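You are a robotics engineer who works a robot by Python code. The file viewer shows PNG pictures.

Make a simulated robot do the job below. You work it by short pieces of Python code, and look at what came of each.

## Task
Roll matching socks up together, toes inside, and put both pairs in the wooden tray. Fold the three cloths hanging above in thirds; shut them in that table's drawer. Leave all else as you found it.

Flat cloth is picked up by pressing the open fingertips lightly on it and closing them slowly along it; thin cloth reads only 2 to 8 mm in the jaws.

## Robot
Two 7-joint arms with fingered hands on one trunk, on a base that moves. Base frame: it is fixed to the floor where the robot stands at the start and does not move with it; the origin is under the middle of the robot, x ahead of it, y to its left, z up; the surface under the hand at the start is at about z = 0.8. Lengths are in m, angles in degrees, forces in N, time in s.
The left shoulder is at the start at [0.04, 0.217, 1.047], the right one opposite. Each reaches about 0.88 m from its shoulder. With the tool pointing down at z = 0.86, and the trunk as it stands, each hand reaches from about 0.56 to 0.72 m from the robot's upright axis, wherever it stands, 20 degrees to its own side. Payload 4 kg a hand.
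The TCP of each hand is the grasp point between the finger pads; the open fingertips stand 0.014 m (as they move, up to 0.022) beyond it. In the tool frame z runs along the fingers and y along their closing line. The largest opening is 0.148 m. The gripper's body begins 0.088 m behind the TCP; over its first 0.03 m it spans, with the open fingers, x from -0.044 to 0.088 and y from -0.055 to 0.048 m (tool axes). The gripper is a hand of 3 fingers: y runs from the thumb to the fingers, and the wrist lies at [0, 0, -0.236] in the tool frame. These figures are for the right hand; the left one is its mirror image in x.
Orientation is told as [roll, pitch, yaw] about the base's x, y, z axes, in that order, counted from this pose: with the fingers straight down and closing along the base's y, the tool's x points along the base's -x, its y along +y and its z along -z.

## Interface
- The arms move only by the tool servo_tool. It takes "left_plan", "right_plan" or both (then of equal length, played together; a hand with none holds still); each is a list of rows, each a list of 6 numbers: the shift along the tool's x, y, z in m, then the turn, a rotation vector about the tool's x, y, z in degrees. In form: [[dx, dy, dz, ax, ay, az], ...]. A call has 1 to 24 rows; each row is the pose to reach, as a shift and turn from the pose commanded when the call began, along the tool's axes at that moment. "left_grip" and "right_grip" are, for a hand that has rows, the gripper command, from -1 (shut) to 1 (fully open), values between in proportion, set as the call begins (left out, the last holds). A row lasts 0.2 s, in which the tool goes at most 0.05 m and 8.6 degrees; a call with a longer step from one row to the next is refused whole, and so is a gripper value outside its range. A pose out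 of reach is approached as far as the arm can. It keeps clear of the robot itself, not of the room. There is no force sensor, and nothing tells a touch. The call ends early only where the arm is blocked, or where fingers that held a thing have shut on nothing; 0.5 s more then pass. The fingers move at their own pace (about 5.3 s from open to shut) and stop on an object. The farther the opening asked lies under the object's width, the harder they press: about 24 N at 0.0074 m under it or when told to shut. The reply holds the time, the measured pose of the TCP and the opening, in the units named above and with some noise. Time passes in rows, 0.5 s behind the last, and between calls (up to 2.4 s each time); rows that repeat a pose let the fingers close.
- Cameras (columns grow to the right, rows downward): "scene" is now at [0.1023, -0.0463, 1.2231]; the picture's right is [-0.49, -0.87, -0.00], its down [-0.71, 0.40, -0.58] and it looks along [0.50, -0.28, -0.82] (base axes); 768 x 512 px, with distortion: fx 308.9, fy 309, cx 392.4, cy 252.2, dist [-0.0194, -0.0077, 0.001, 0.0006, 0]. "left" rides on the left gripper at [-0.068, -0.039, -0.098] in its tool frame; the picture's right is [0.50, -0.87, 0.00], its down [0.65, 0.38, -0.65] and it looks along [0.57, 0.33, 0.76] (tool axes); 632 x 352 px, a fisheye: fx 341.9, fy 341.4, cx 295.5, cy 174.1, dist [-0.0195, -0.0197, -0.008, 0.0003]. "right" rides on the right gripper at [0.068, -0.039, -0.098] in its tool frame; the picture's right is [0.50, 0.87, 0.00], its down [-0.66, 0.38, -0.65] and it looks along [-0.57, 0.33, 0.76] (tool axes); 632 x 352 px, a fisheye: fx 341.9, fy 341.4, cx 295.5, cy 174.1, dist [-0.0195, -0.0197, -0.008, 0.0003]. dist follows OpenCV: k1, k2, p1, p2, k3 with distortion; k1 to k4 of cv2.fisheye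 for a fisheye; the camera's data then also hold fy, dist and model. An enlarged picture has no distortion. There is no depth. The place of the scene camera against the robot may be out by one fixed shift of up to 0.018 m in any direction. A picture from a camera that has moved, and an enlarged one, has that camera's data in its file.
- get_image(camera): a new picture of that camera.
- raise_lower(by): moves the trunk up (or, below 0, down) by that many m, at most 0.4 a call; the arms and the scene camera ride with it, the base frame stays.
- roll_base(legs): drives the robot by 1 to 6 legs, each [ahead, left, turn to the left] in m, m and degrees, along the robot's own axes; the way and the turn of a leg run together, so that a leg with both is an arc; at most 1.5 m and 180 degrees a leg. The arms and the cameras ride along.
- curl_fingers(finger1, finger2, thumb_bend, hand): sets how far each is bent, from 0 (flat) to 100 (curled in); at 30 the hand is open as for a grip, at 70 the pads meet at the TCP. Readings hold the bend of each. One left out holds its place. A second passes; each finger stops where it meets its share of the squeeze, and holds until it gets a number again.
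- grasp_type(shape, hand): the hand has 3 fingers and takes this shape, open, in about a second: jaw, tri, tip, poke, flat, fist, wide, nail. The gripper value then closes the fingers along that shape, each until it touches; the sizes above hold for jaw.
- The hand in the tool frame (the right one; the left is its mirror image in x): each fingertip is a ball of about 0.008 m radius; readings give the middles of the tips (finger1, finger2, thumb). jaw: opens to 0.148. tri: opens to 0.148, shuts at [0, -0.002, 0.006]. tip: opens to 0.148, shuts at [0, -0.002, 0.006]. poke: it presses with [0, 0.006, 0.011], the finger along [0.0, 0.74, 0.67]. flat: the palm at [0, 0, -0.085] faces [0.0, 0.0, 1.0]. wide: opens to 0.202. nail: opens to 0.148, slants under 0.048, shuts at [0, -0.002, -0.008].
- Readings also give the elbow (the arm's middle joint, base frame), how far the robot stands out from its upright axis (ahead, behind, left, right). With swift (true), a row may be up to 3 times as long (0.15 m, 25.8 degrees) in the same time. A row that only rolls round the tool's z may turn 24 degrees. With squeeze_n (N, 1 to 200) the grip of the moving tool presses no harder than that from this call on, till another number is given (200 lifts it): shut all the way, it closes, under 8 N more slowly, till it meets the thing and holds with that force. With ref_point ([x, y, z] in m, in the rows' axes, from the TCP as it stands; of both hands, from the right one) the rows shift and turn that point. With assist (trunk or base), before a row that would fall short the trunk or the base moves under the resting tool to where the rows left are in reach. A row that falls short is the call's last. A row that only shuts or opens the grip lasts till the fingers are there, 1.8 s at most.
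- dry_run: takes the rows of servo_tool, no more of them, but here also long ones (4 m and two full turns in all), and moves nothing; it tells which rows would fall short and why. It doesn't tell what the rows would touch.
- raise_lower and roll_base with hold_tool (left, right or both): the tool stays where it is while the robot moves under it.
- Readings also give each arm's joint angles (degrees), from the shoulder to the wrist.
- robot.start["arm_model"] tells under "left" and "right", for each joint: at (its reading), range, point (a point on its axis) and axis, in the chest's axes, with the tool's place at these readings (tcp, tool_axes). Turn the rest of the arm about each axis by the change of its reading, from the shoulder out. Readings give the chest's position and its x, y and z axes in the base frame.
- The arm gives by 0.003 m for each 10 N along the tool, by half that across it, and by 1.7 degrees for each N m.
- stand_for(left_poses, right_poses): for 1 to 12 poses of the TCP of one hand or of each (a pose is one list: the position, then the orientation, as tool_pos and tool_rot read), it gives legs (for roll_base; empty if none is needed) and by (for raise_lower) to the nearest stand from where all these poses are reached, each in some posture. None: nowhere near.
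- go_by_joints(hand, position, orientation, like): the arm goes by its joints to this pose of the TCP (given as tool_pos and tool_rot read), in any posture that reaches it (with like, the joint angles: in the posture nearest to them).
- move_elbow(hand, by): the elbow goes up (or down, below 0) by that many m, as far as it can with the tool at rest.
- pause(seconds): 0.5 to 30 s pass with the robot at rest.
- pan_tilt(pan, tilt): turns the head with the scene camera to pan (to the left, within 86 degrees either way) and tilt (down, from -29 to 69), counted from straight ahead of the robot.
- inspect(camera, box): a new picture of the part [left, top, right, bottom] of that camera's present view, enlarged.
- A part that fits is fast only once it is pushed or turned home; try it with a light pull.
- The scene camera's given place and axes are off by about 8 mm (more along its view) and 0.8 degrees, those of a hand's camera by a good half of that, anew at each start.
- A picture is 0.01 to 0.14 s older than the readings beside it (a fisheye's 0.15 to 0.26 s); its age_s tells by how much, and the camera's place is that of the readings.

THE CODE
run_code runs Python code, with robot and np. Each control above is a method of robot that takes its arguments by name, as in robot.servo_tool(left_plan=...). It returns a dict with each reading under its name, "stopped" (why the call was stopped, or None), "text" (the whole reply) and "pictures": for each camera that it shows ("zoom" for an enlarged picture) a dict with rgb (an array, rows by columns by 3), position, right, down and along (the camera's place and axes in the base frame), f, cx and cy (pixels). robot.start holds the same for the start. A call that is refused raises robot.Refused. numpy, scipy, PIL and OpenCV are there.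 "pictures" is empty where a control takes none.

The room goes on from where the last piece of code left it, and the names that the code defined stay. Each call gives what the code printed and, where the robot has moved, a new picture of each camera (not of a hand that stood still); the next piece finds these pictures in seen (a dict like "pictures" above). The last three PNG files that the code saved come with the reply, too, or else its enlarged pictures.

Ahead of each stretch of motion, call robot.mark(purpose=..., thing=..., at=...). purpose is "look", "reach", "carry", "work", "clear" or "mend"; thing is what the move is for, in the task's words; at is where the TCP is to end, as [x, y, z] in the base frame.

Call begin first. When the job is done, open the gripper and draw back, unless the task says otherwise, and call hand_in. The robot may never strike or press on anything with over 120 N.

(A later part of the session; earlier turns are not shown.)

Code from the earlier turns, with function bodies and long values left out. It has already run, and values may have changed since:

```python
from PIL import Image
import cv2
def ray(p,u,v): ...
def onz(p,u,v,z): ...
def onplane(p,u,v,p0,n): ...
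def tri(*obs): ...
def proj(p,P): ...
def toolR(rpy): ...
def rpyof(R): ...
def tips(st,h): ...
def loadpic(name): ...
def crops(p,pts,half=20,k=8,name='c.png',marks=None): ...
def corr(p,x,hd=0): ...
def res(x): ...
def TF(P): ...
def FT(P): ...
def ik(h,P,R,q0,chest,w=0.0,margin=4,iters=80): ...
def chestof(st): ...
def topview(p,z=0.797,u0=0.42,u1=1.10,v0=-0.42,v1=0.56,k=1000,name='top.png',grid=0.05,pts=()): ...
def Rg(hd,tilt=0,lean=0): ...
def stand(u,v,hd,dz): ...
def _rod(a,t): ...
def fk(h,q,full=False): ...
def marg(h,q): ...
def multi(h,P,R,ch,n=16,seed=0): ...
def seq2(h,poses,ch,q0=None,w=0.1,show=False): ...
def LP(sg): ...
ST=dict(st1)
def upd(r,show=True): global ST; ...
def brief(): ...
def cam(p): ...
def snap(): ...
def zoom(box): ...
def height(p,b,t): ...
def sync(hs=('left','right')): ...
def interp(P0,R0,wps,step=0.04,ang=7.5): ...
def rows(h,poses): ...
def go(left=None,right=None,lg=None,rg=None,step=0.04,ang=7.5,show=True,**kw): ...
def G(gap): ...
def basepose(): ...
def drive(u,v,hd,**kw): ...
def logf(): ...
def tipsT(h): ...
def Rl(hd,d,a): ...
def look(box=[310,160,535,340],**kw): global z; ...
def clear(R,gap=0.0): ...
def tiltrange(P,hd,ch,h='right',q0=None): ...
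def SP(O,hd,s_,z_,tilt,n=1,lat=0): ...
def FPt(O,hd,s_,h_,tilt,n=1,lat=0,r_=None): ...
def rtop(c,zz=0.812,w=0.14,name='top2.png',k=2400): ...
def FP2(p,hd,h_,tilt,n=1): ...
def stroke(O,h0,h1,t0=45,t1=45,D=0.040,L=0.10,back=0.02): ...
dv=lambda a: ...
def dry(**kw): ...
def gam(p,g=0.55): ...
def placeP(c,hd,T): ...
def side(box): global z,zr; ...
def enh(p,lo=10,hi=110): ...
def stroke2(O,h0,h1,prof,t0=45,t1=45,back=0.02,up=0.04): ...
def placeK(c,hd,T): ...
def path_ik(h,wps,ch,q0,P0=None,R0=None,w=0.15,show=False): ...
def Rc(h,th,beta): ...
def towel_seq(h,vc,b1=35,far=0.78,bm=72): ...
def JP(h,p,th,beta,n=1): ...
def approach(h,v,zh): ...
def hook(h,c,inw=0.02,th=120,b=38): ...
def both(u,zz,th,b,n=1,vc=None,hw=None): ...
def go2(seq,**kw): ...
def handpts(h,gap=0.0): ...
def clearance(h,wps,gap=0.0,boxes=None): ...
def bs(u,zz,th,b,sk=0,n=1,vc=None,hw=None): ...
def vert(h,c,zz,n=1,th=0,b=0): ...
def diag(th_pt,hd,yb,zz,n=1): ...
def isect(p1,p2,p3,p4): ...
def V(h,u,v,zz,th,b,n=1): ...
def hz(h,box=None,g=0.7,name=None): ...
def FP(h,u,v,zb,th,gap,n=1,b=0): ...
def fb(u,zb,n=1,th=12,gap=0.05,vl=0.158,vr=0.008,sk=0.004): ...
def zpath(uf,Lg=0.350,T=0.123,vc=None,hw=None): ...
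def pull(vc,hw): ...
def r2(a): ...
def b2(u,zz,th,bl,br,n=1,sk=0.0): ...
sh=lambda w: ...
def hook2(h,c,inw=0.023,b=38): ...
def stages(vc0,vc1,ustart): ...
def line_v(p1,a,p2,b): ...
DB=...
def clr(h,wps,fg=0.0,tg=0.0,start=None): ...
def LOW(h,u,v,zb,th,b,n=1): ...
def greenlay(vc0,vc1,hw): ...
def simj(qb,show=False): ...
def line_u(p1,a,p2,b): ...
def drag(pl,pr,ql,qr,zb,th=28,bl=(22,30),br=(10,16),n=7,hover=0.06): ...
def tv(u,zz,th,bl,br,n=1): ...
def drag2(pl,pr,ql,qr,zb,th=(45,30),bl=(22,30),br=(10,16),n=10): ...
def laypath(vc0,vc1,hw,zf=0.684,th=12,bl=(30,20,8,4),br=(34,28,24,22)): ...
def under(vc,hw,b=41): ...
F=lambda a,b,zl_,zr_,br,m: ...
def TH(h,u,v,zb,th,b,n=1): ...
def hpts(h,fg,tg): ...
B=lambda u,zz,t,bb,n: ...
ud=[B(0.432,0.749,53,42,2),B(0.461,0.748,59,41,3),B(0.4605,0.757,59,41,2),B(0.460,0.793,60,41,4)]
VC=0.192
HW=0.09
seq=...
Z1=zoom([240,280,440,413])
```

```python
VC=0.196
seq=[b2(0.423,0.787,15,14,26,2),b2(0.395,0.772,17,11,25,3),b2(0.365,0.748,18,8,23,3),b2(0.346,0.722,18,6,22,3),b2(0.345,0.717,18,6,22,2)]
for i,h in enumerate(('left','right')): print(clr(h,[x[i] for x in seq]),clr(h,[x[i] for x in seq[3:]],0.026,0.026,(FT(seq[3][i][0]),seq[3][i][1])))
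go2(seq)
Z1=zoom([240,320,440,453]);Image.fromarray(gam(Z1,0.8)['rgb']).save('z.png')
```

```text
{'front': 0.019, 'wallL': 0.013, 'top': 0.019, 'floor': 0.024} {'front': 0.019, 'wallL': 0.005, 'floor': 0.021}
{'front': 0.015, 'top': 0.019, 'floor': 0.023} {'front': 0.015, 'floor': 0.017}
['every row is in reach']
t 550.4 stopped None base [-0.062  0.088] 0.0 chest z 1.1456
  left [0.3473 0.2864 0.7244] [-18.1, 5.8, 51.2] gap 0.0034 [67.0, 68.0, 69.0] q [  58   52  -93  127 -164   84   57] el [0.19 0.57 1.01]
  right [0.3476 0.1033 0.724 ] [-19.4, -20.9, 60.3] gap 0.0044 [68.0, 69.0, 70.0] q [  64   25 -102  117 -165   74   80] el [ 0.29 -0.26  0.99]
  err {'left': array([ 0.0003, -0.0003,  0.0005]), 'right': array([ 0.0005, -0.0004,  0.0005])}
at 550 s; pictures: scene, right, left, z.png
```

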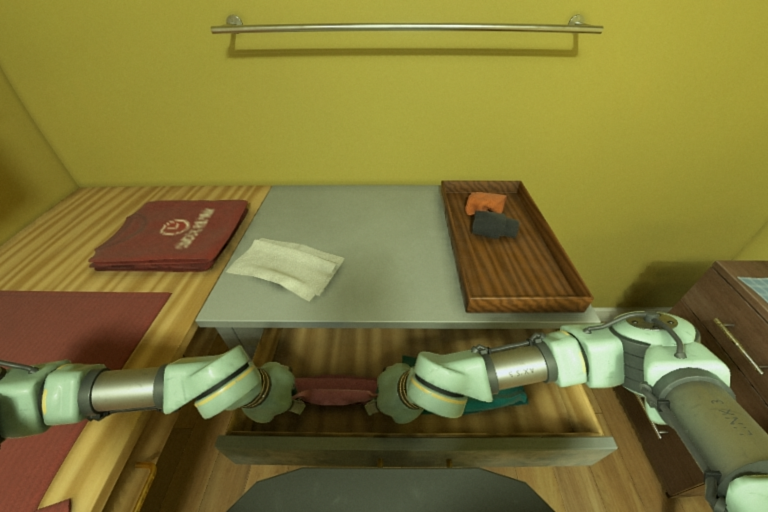

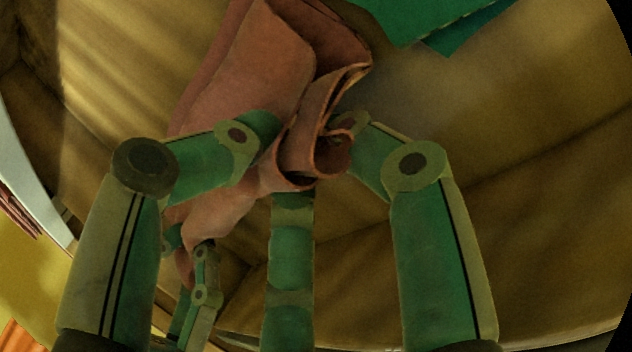

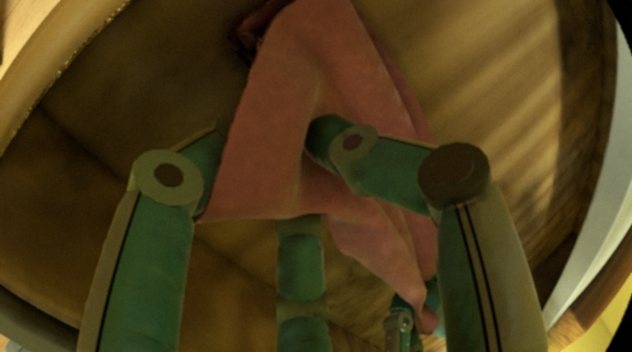

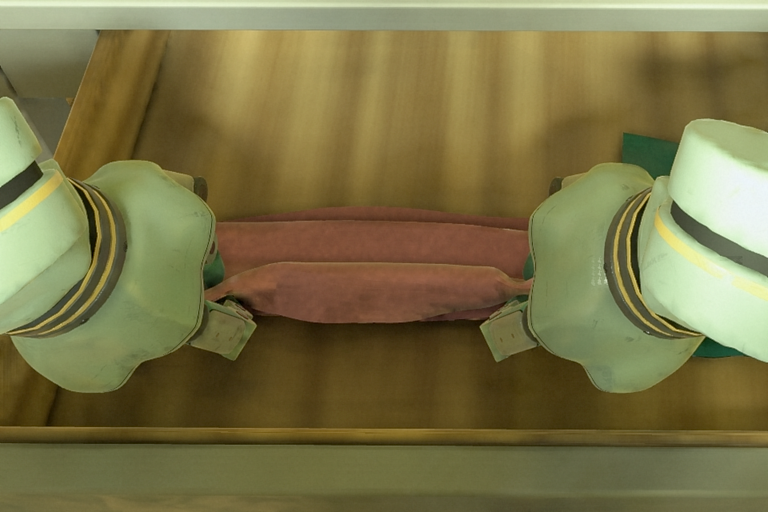

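```python
print([np.round(TF(onz(Z1,a,b,0.686)),3) for a,b in[(350,207),(520,216),(240,218)]],np.round(TF(onz(Z1,350,221,0.695)),3),np.round(TF(onz(Z1,350,429,0.76)),3))
HR=seen['right'];HL=seen['left']
print(np.round(TF(onz(HR,372,62,0.688)),3),np.round(TF(onz(HL,228,36,0.688)),3))
print('wall foot',np.round(TF(onz(HR,470,185,0.684)),3),np.round(TF(onz(HR,560,132,0.684)),3))
zr=hz('right',[200,0,420,210],0.6)
```

```text
[array([0.413, 0.218, 0.686]), array([0.407, 0.117, 0.686]), array([0.407, 0.281, 0.686])] [0.4   0.214 0.695] [0.27  0.186 0.76 ]
[0.351 0.072 0.688] [0.354 0.33  0.688]
wall foot [0.277 0.084 0.684] [0.281 0.031 0.684]
at 550 s; pictures: zr.png
```

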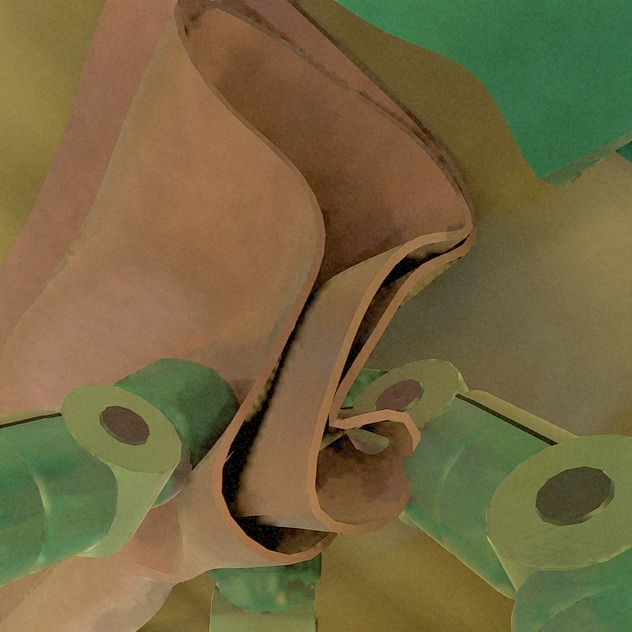

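```python
seq=[b2(0.385,0.765,16,10,24,3),b2(0.425,0.805,24,22,30,3),b2(0.452,0.803,36,31,38,3),b2(0.452,0.786,36,31,38,2),b2(0.428,0.77,27,20,30,3),b2(0.398,0.745,21,10,25,3),b2(0.372,0.72,19,6,22,3),b2(0.366,0.713,18,6,22,2)]
for i,h in enumerate(('left','right')): print(clr(h,[x[i] for x in seq]))
robot.mark(purpose='mend',thing='pink cloth',at=list(FT([0.366,VC-HW,0.713])))
go2(seq)
Z1=zoom([240,320,440,453]);Image.fromarray(gam(Z1,0.8)['rgb']).save('z.png')
zr=hz('right',[200,0,420,210],0.6)
```

```text
{'wallL': 0.012, 'top': 0.004, 'floor': 0.02}
{'front': 0.028, 'top': 0.003, 'floor': 0.019}
['every row is in reach']
t 555.3 stopped None base [-0.062  0.088] 0.0 chest z 1.1464
  left [0.3684 0.2863 0.7207] [-18.3, 5.9, 51.1] gap 0.003 [67.0, 68.0, 69.0] q [  56   51  -89  122 -162   83   53] el [0.19 0.57 1.01]
  right [0.3686 0.1026 0.7203] [-19.3, -20.6, 60.0] gap 0.0044 [68.0, 69.0, 70.0] q [  63   24 -100  113 -161   72   76] el [ 0.28 -0.26  0.99]
  err {'left': array([ 0.0005, -0.0004,  0.0008]), 'right': array([ 0.0005, -0.0012,  0.0008])}
at 555 s; pictures: scene, right, left, z.png, zr.png
```

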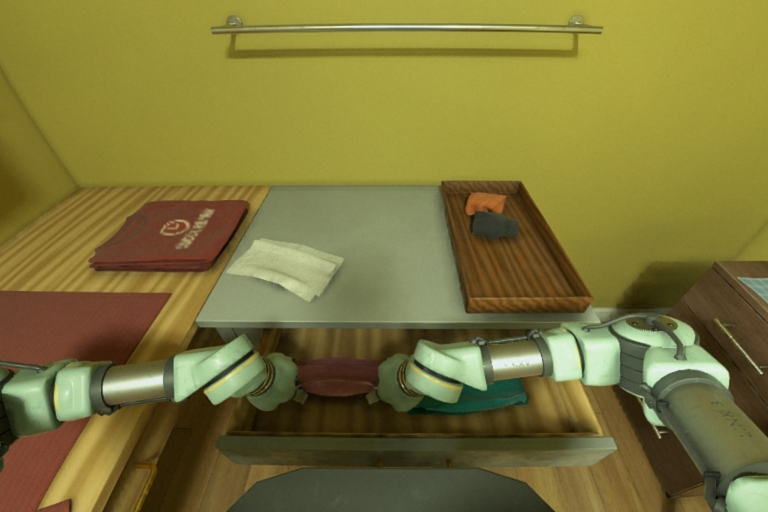

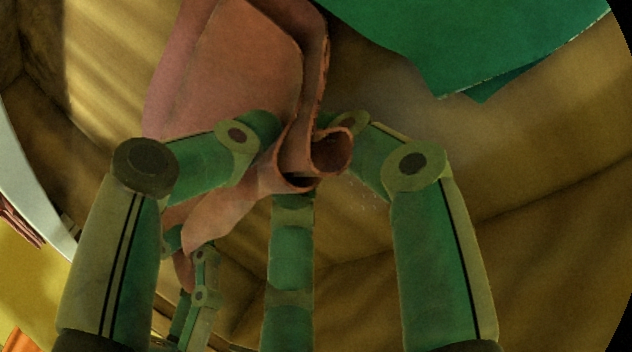

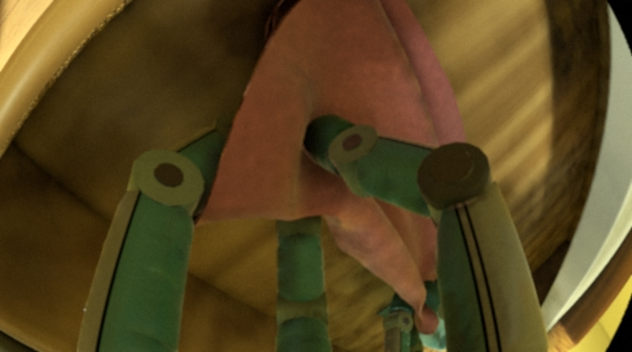

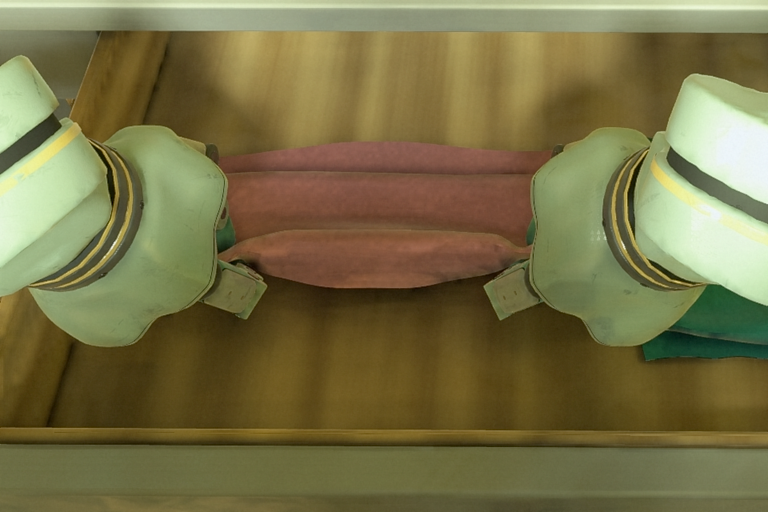

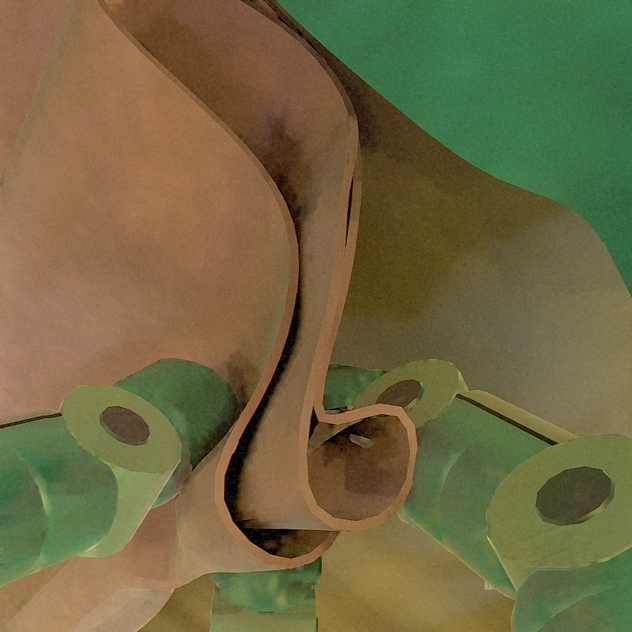

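```python
import inspect as _i
brief()
print(VC,HW)
```

```text
t 555.3 stopped None base [-0.062  0.088] 0.0 chest z 1.1464
  left [0.3684 0.2863 0.7207] [-18.3, 5.9, 51.1] gap 0.003 [67.0, 68.0, 69.0] q [  56   51  -89  122 -162   83   53] el [0.19 0.57 1.01]
  right [0.3686 0.1026 0.7203] [-19.3, -20.6, 60.0] gap 0.0044 [68.0, 69.0, 70.0] q [  63   24 -100  113 -161   72   76] el [ 0.28 -0.26  0.99]
0.196 0.09
at 555 s; pictures: none, as the robot has not moved
```

```python
print(DB)
seq=[b2(0.358,0.714,16,6,22,5), b2(0.345,0.728,13,6,22,2), b2(0.345,0.775,10,10,24,2), b2(0.35,0.88,14,20,28,3)]
for gap in (0.0,0.012,0.024):
    print(gap,clr('left',[s[0] for s in seq],gap/2,gap/2),clr('right',[s[1] for s in seq],gap/2,gap/2))
print(dry(left=[s[0] for s in seq],right=[s[1] for s in seq]))
p=snap();Image.fromarray(p['rgb']).resize((1536,1024)).save('a.png')
pl=robot.get_image(camera='left')['pictures']['left'];pr=robot.get_image(camera='right')['pictures']['right']
Image.fromarray(np.vstack([pl['rgb'],pr['rgb']])).save('b.png')
```

```text
{'front': ([0.24, -0.305, 0.66], [0.273, 0.385, 0.772]), 'wallL': ([0.24, 0.352, 0.66], [0.9, 0.37, 0.762]), 'wallR': ([0.24, -0.29, 0.66], [0.9, -0.272, 0.762]), 'top': ([0.476, -0.368, 0.772], [1.06, 0.51, 0.8]), 'tray': ([0.495, -0.345, 0.8], [1.005, -0.081, 0.851]), 'floor': ([0.24, -0.29, 0.66], [0.9, 0.37, 0.684]), 'wood': ([-0.6, 0.51, 0.6], [1.06, 1.2, 0.8])}
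0.0 {'front': 0.029, 'wallL': 0.013, 'floor': 0.021} {'front': 0.025, 'floor': 0.019}
0.012 {'front': 0.029, 'wallL': 0.011, 'floor': 0.02} {'front': 0.025, 'floor': 0.017}
0.024 {'front': 0.029, 'wallL': 0.009, 'floor': 0.019} {'front': 0.025, 'floor': 0.016}
['every row is in reach']
every row is in reach
left fingertips at the last pose, as now bent (base frame): [[0.454, 0.025, 0.875], [0.444, 0.014, 0.881], [0.461, 0.011, 0.884]]
right fingertips at the last pose, as now bent (base frame): [[0.337, -0.13, 0.875], [0.343, -0.119, 0.882], [0.353, -0.134, 0.883]]
at 555 s; pictures: scene, a.png, b.png
```

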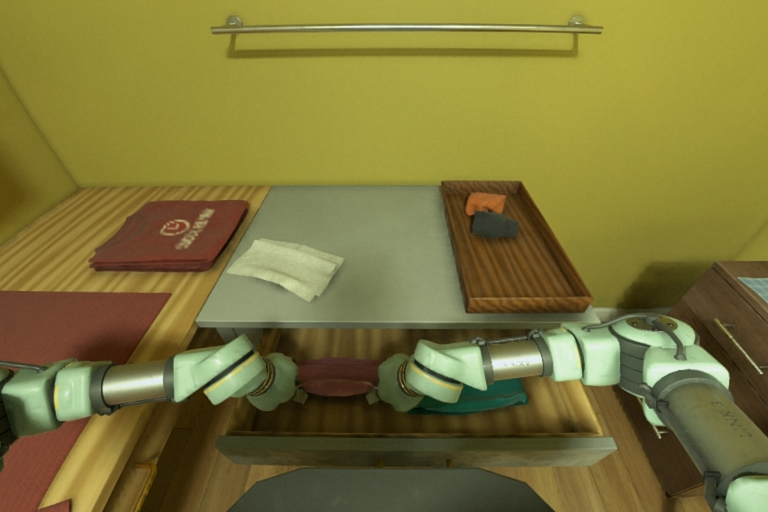

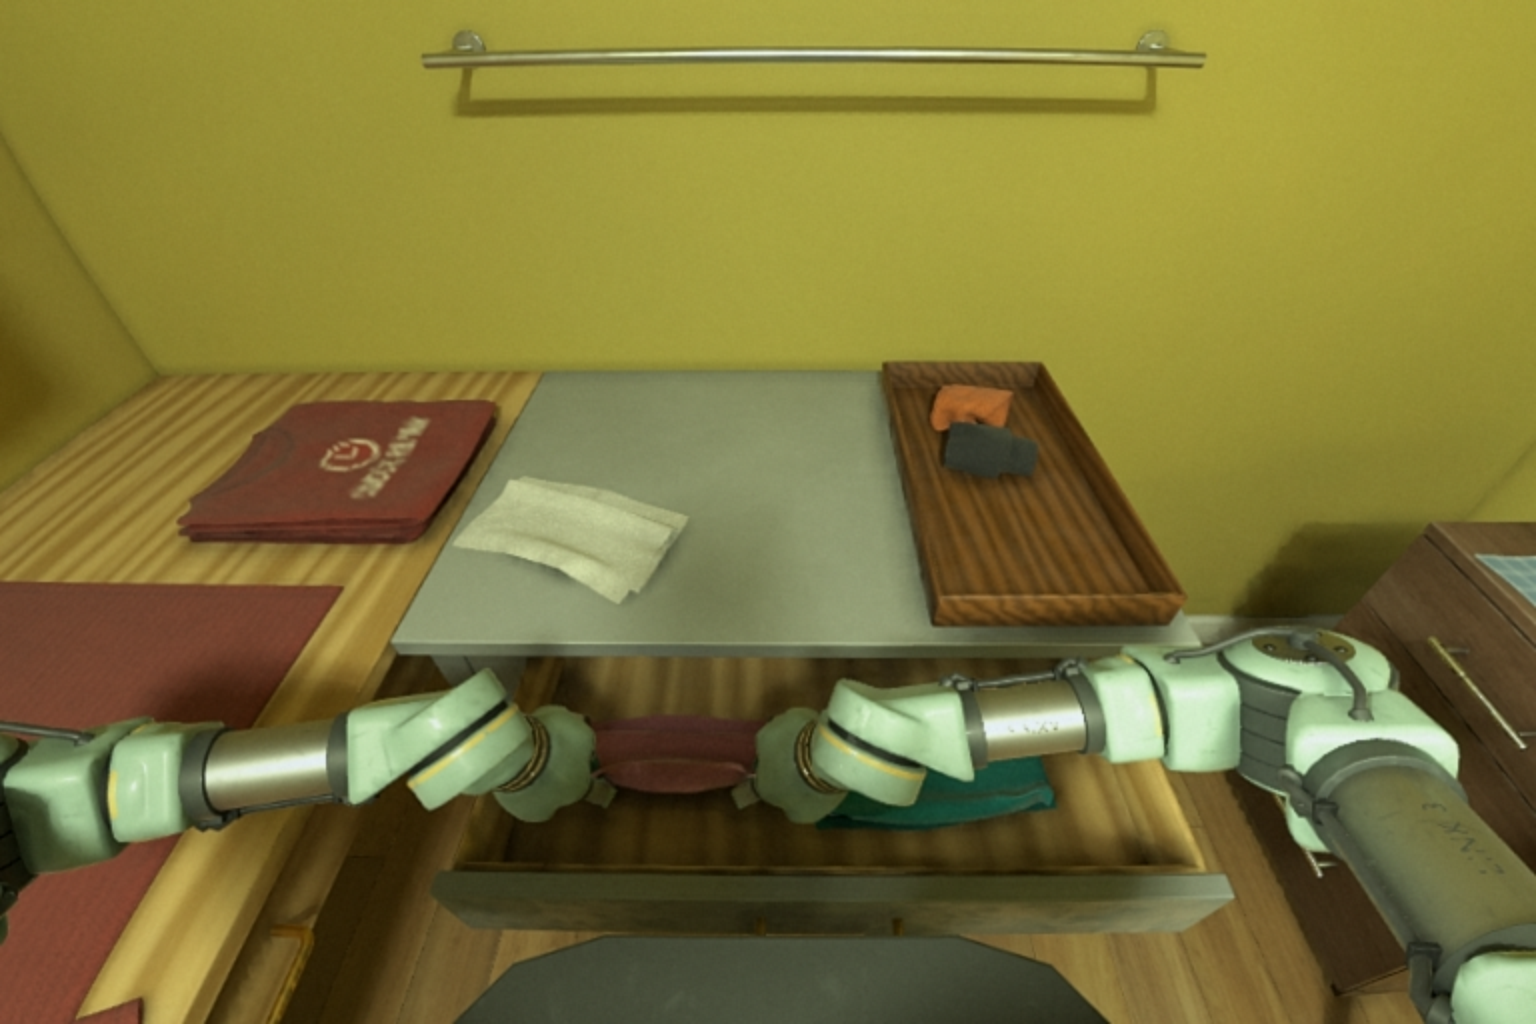

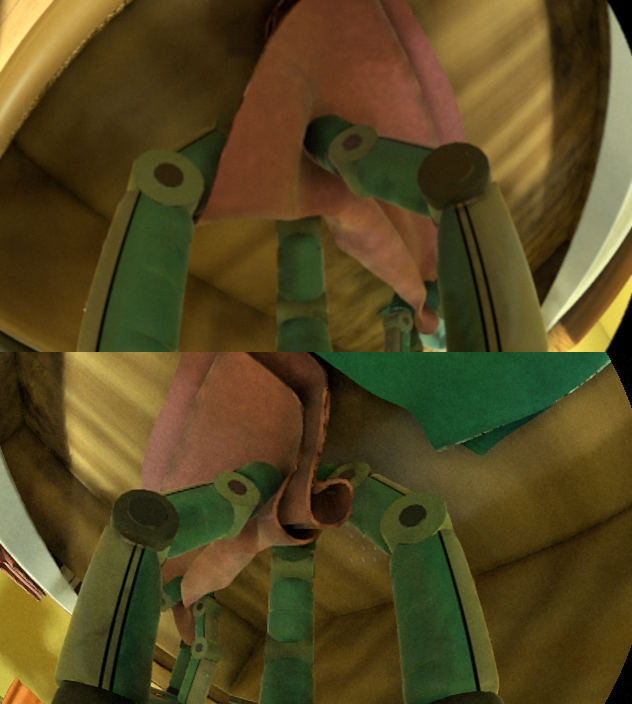

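```python
robot.mark(purpose='clear',thing='pink cloth',at=list(FT([0.35,VC+HW,0.88])))
r=go2(seq,lg=G(0.024),rg=G(0.024))
p=snap();topview(p,z=0.69,u0=0.22,u1=0.56,v0=-0.32,v1=0.42,k=1600,name='a.png')
```

```text
['every row is in reach']
t 558.5 stopped None base [-0.062  0.088] 0.0 chest z 1.1456
  left [0.3531 0.2879 0.8872] [-15.0, 19.6, 47.9] gap 0.0239 [63.0, 64.0, 63.0] q [  70   64  -75  132 -127   82   42] el [0.16 0.61 1.09]
  right [0.3533 0.1018 0.887 ] [-15.8, -27.0, 60.2] gap 0.0239 [63.0, 63.0, 64.0] q [  79   30  -88  128 -140   79   75] el [ 0.31 -0.29  1.08]
  err {'left': array([ 0.0006, -0.0001,  0.0008]), 'right': array([ 0.0007, -0.0014,  0.0009])}
at 559 s; pictures: scene, right, left, a.png
```

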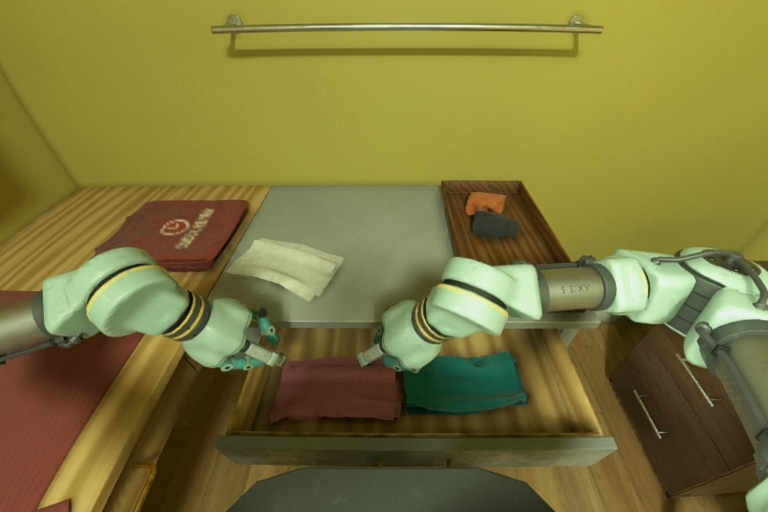

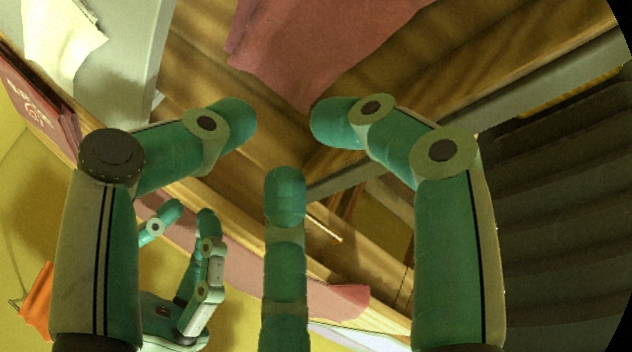

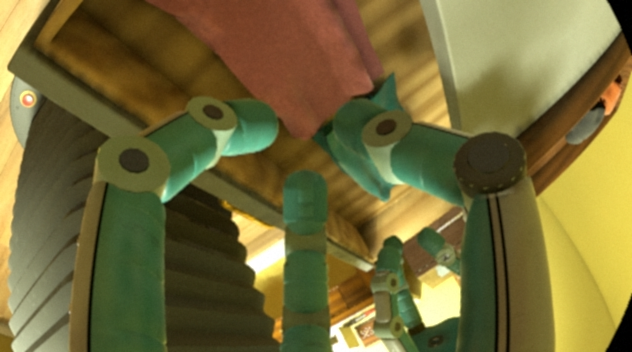

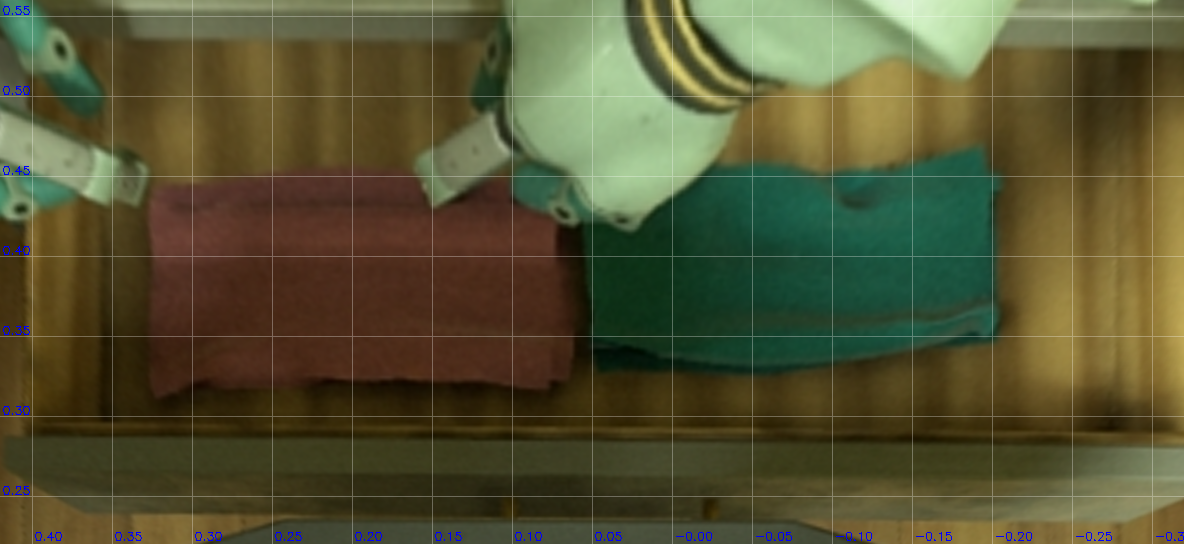

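```python
zw=zoom([215,215,365,315]);topview(zw,z=0.805,u0=0.46,u1=0.80,v0=0.13,v1=0.55,k=2400,name='a.png')
Image.fromarray(zw['rgb']).save('b.png')
zp=zoom([255,330,425,443]);Image.fromarray(gam(zp,0.6) if isinstance(gam(zp,0.6),np.ndarray) else gam(zp,0.6)['rgb']).save('c.png')
```

```text
at 559 s; pictures: a.png, b.png, c.png
```

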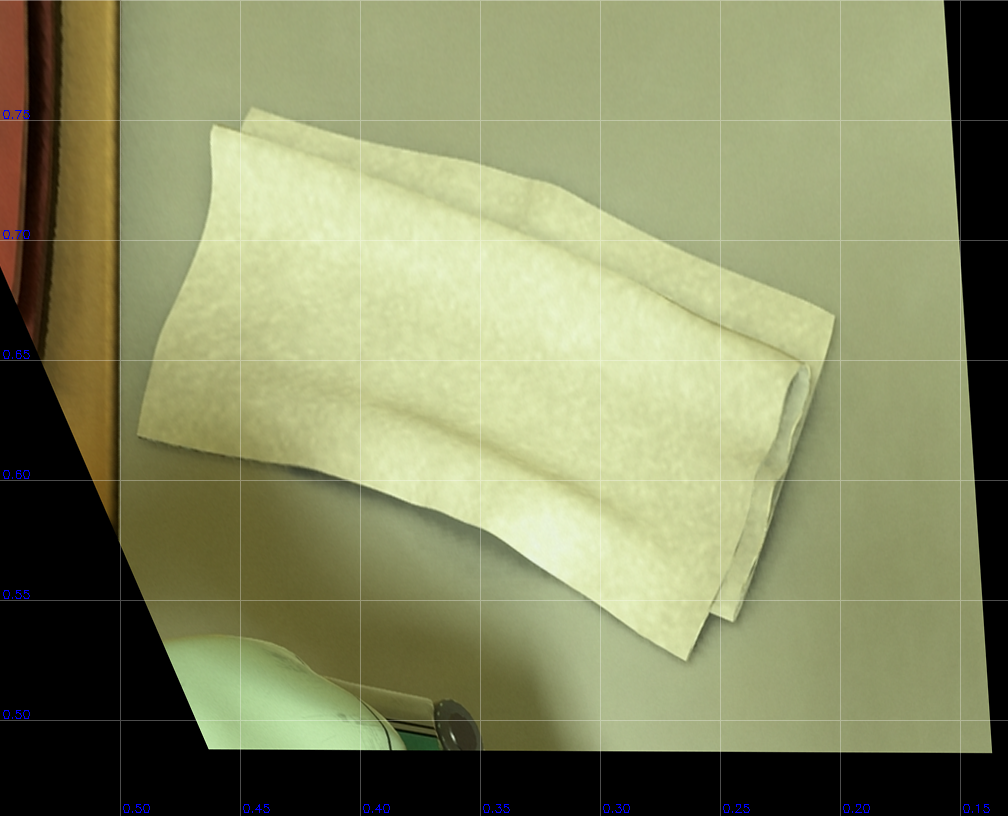

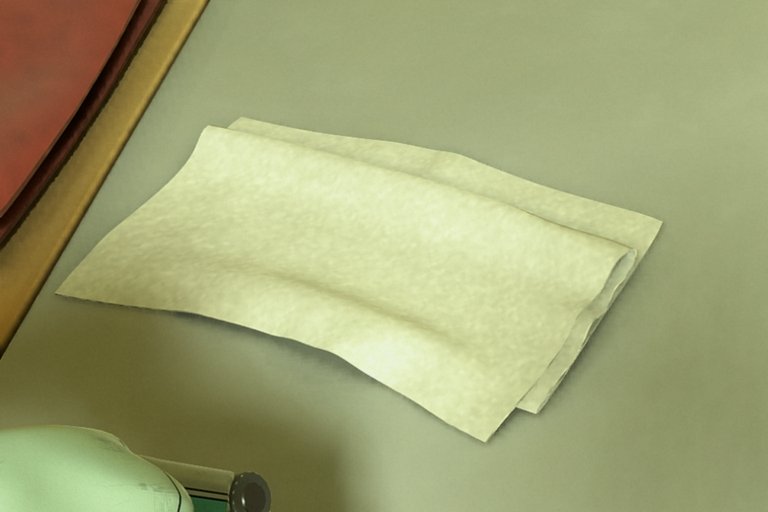

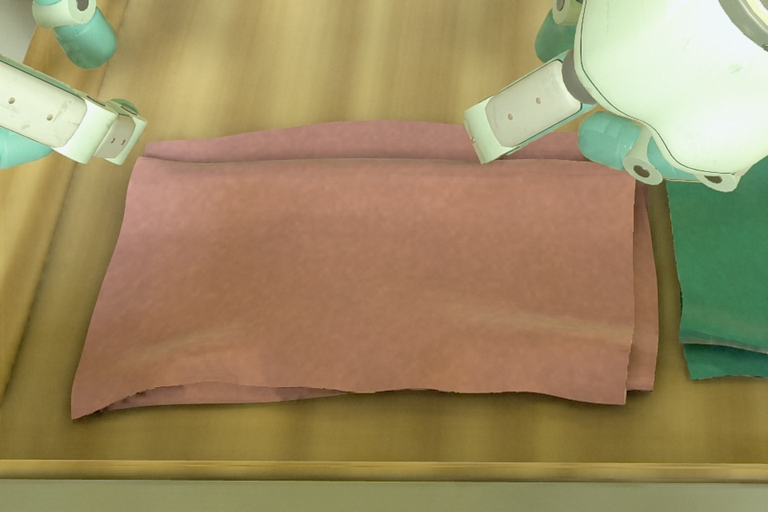

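```python
z2=zoom([285,245,360,305]);Image.fromarray(z2['rgb']).resize((1152,int(1152*z2['rgb'].shape[0]/z2['rgb'].shape[1]))).save('a.png')
topview(z2,z=0.802,u0=0.51,u1=0.69,v0=0.18,v1=0.34,k=5500,name='b.png',grid=0.01)
```

```text
at 559 s; pictures: a.png, b.png
```

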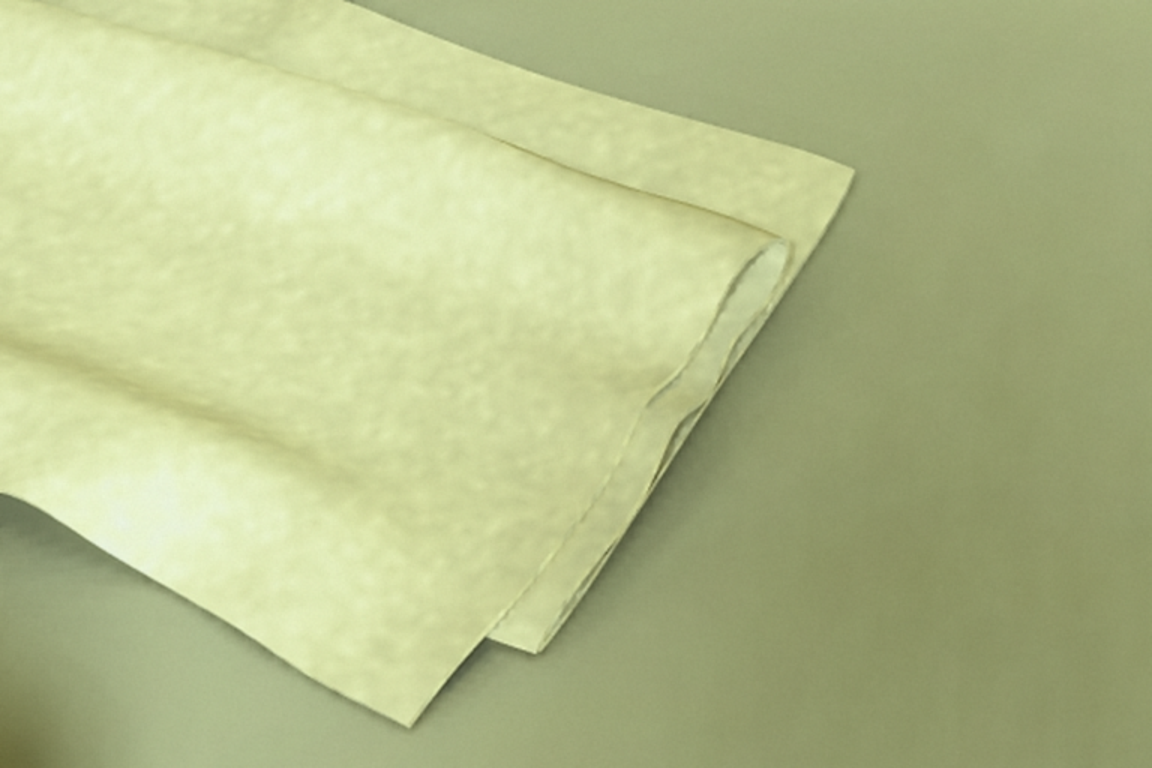

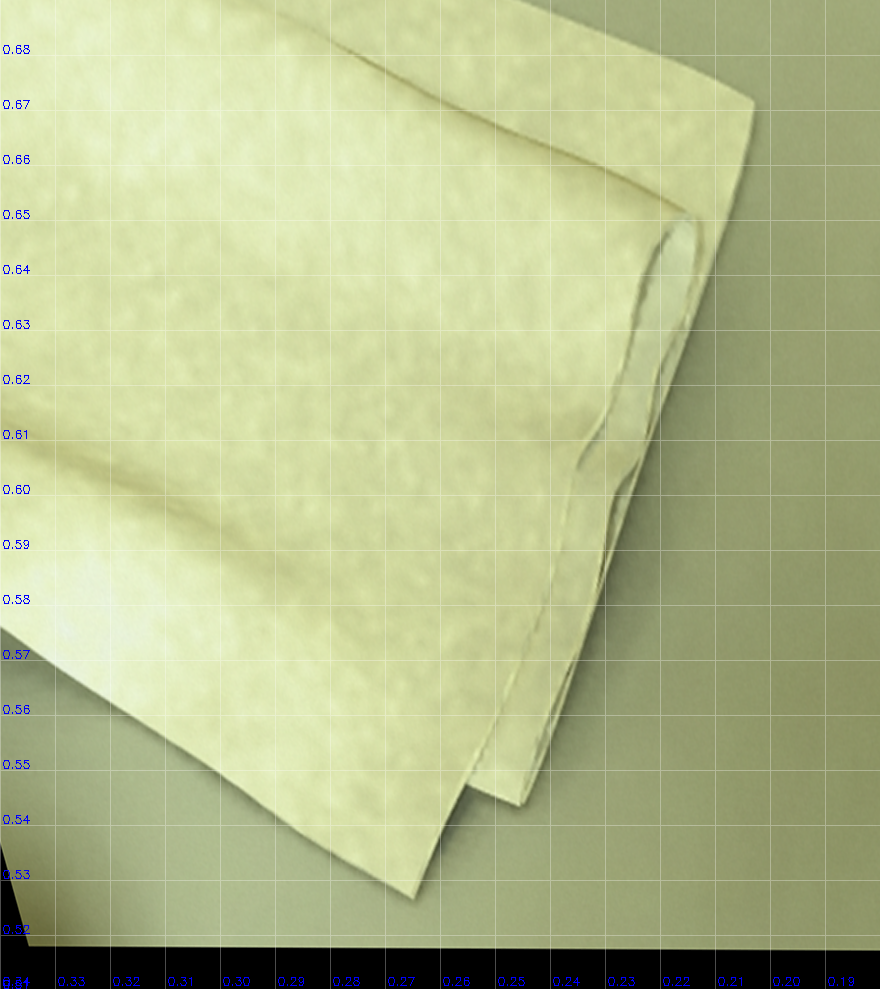

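```python
def hh(a,b,gl=0.0,gr=0.0):
    A=handpts('left',gl);B_=handpts('right',gr)
    PA=np.array(a[0])+TF(A[:,:3]@a[1].T);PB=np.array(b[0])+TF(B_[:,:3]@b[1].T)
    D=np.linalg.norm(PA[:,None]-PB[None],axis=2)-A[:,3][:,None]-B_[:,3][None]
    i,j=np.unravel_index(D.argmin(),D.shape);return round(D.min(),3),i,j
def lowz(h,a,g=0.0):
    A=handpts(h,g);PA=np.array(a[0])+TF(A[:,:3]@a[1].T);return np.round(np.sort(PA[:,2]-A[:,3])[:5],4)
for tl,bl,tr,br in[(20,35,30,35),(10,35,35,35),(10,40,40,35),(15,40,40,30),(5,35,40,30),(15,45,35,45)]:
    a=LOW('left',0.622,0.245,0.7995,tl,bl);b=LOW('right',0.556,0.245,0.7985,tr,br)
    print(tl,bl,tr,br,hh(a,b),lowz('left',a),lowz('right',b))
    dry(left=[a],right=[b])
```

```text
20 35 30 35 (np.float64(-0.013), np.int64(4), np.int64(0)) [0.7985 0.8004 0.8067 0.8079 0.8083] [0.796  0.7995 0.8019 0.8064 0.809 ]
['every row is in reach']
10 35 35 35 (np.float64(-0.0), np.int64(4), np.int64(0)) [0.8    0.8003 0.8063 0.8081 0.8102] [0.7952 0.7996 0.7999 0.8061 0.8097]
['every row is in reach']
10 40 40 35 (np.float64(0.006), np.int64(4), np.int64(0)) [0.7983 0.8004 0.8061 0.8068 0.8091] [0.7944 0.7978 0.7996 0.8057 0.8104]
['every row is in reach']
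15 40 40 30 (np.float64(0.002), np.int64(4), np.int64(0)) [0.7976 0.8004 0.8045 0.8078 0.809 ] [0.7957 0.7996 0.8009 0.8049 0.8099]
['every row is in reach']
5 35 40 30 (np.float64(0.01), np.int64(4), np.int64(0)) [0.8002 0.8006 0.8052 0.8081 0.8117] [0.7957 0.7996 0.8009 0.8049 0.8099]
['every row is in reach']
15 45 35 45 (np.float64(0.003), np.int64(4), np.int64(0)) [0.7959 0.8004 0.8005 0.8083 0.81  ] [0.7923 0.793  0.7997 0.8077 0.8106]
['every row is in reach']
at 559 s; pictures: scene
```

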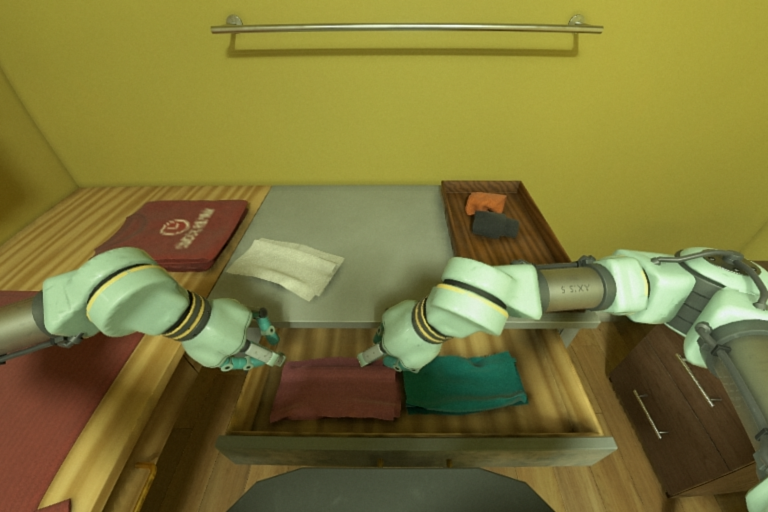

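```python
def hh2(a,b):
    A=hpts('left',0,0.08);B_=hpts('right',0,0.08)
    PA=np.array(a[0])+TF(A[:,:3]@a[1].T);PB=np.array(b[0])+TF(B_[:,:3]@b[1].T)
    D=np.linalg.norm(PA[:,None]-PB[None],axis=2)-A[:,3][:,None]-B_[:,3][None]
    i,j=np.unravel_index(D.argmin(),D.shape);return float(round(D.min(),3)),int(i),int(j)
def lowz2(h,a):
    A=hpts(h,0,0.08);PA=np.array(a[0])+TF(A[:,:3]@a[1].T);z=PA[:,2]-A[:,3];o=np.argsort(z)[:3];return [(int(i),float(round(z[i],4))) for i in o]
for tl,bl,tr,br in[(20,25,-8,25),(15,30,-8,30),(10,30,-5,35),(10,35,-5,40),(5,35,-5,35),(15,35,-4,45)]:
    a=LOW('left',0.622,0.245,0.7995,tl,bl);b=TH('right',0.556,0.245,0.7985,tr,br)
    print(tl,bl,tr,br,hh2(a,b),lowz2('left',a),lowz2('right',b),clr('right',[b],0,0.08,start=(FT(b[0]),b[1])))
    dry(left=[a],right=[b])
print([k for k in ST.keys()])
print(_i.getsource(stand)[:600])
```

```text
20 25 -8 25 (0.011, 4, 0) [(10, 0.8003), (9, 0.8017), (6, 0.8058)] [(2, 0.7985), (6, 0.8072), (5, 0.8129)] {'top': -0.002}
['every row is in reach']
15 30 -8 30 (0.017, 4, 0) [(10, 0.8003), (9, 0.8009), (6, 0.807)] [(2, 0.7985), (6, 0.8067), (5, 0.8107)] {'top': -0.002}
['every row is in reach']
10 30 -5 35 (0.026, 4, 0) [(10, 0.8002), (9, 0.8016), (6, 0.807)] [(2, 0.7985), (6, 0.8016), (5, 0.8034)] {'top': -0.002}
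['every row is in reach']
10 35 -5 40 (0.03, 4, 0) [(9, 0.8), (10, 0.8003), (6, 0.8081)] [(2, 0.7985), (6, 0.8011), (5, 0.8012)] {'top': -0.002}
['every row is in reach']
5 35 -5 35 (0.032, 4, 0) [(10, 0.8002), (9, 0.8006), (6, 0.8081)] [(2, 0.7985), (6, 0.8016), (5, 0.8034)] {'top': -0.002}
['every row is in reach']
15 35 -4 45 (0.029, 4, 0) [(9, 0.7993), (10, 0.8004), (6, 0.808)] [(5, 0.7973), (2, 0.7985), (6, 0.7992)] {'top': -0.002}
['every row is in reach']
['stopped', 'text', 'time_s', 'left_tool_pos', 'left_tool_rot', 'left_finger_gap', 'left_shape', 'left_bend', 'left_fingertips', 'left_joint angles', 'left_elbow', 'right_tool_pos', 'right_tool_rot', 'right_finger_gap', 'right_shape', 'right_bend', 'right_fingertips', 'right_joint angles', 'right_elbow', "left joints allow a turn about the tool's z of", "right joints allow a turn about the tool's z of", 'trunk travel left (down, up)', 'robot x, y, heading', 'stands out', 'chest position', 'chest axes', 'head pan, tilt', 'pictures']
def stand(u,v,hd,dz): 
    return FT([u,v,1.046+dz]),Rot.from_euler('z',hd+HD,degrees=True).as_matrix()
at 559 s; pictures: scene
```

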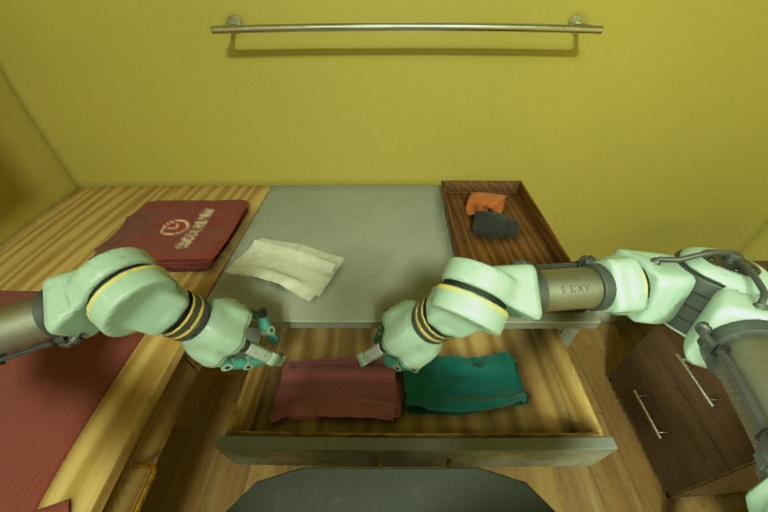

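```python
PIN=(0.556,0.245);PU=np.array([0.620,0.246])
seq=[(LOW('left',0.53,0.29,0.875,12,24,3),TH('right',0.52,0.20,0.87,-2,27,3)),
     (LOW('left',PU[0],PU[1]+0.006,0.835,10,27,3),TH('right',PIN[0],PIN[1]-0.002,0.825,-8,27,3)),
     (LOW('left',*PU,0.818,10,27,2),TH('right',*PIN,0.808,-8,27,2))]
print([hh2(*s) for s in seq]);print(clr('left',[s[0] for s in seq],0,0.08),clr('right',[s[1] for s in seq],0,0.08))
dry(left=[s[0] for s in seq],right=[s[1] for s in seq])
robot.mark(purpose='reach',thing='white cloth',at=list(FT(seq[-1][0][0])))
for h in('left','right'): upd(robot.curl_fingers(finger1=69,finger2=69,thumb_bend=30,hand=h),False)
r=go2(seq)
print(np.round(tipsT('left'),4),np.round(tipsT('right'),4))
z2=zoom([270,225,390,320]);Image.fromarray(z2['rgb']).save('a.png')
```

```text
[(0.056, 5, 2), (0.022, 4, 0), (0.02, 4, 0)]
{'top': 0.019} {'top': 0.008}
['every row is in reach']
['every row is in reach']
t 564.9 stopped None base [-0.062  0.088] 0.0 chest z 1.1456
  left [0.6238 0.2424 0.8363] [-11.4, 26.4, 47.8] gap 0.076 [69.0, 69.0, 32.0] q [  75   25  -75   49 -107   82   -8] el [0.31 0.43 1.07]
  right [0.472  0.2417 0.8324] [8.9, -26.5, 49.1] gap 0.0764 [69.0, 69.0, 30.0] q [  76   -2  -85   59 -107   81   35] el [ 0.33 -0.09  1.06]
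  err {'left': array([0.0004, 0.0008, 0.0006]), 'right': array([ 0.0005, -0.001 ,  0.    ])}
[[0.6205 0.2477 0.8265]
 [0.6189 0.2329 0.8331]
 [0.7095 0.2406 0.8467]] [[0.4656 0.2367 0.8238]
 [0.4675 0.252  0.8308]
 [0.5564 0.2431 0.8161]]
at 565 s; pictures: scene, right, left, a.png
```

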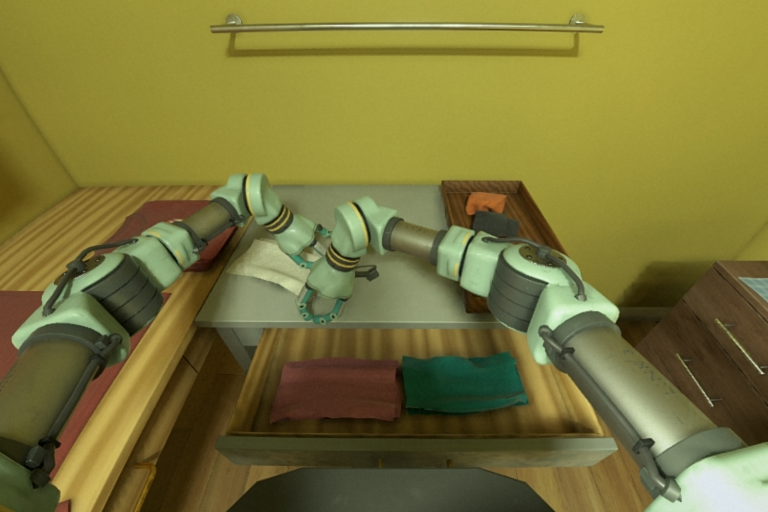

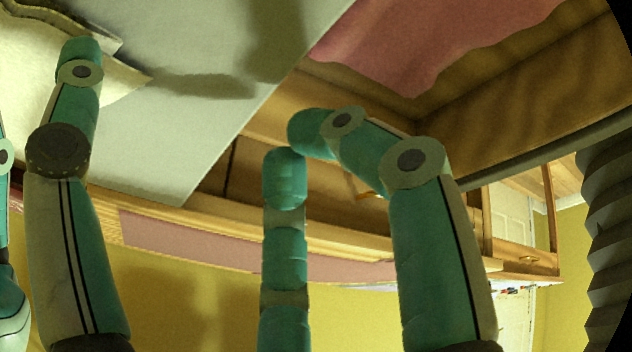

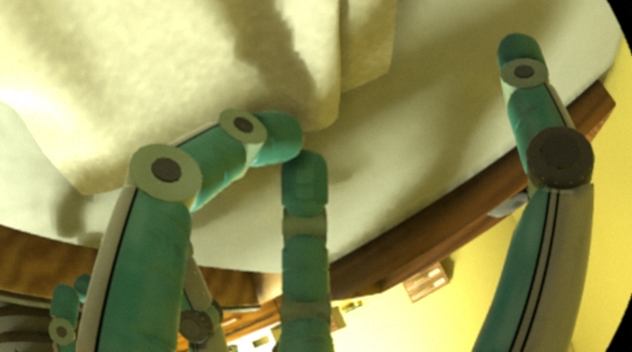

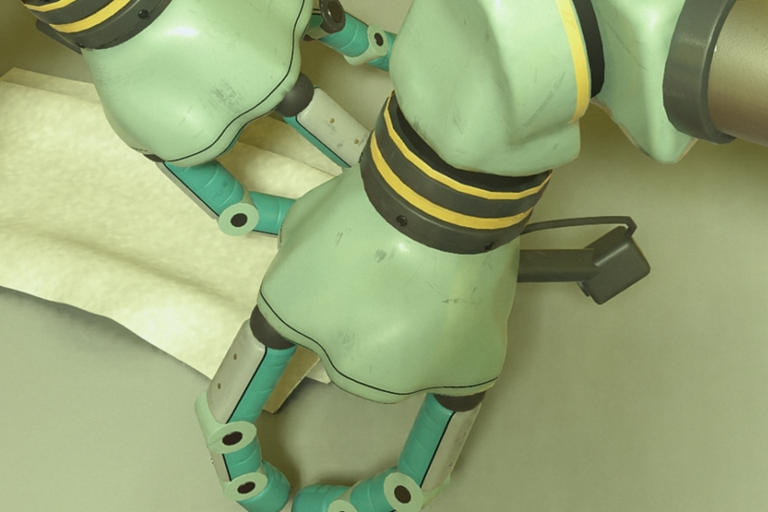

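```python
q=robot.inspect(camera='right',box=[10,0,190,110])['pictures']['zoom']
T=tipsT('right')[2]
im=q['rgb'].copy()
for P,c in[(T,(255,0,0)),([T[0],T[1],0.8],(0,0,255)),([0.5435,0.2455,0.802],(255,0,255)),([0.527,0.265,0.802],(255,0,255))]:
    x=proj(q,FT(np.array([P],float)))[0];cv2.circle(im,(int(x[0]),int(x[1])),4,c,-1)
Image.fromarray(im).save('a.png')
topview(q,z=0.801,u0=0.51,u1=0.62,v0=0.20,v1=0.30,k=7000,name='b.png',grid=0.01,pts=[T])
```

```text
at 565 s; pictures: a.png, b.png
```

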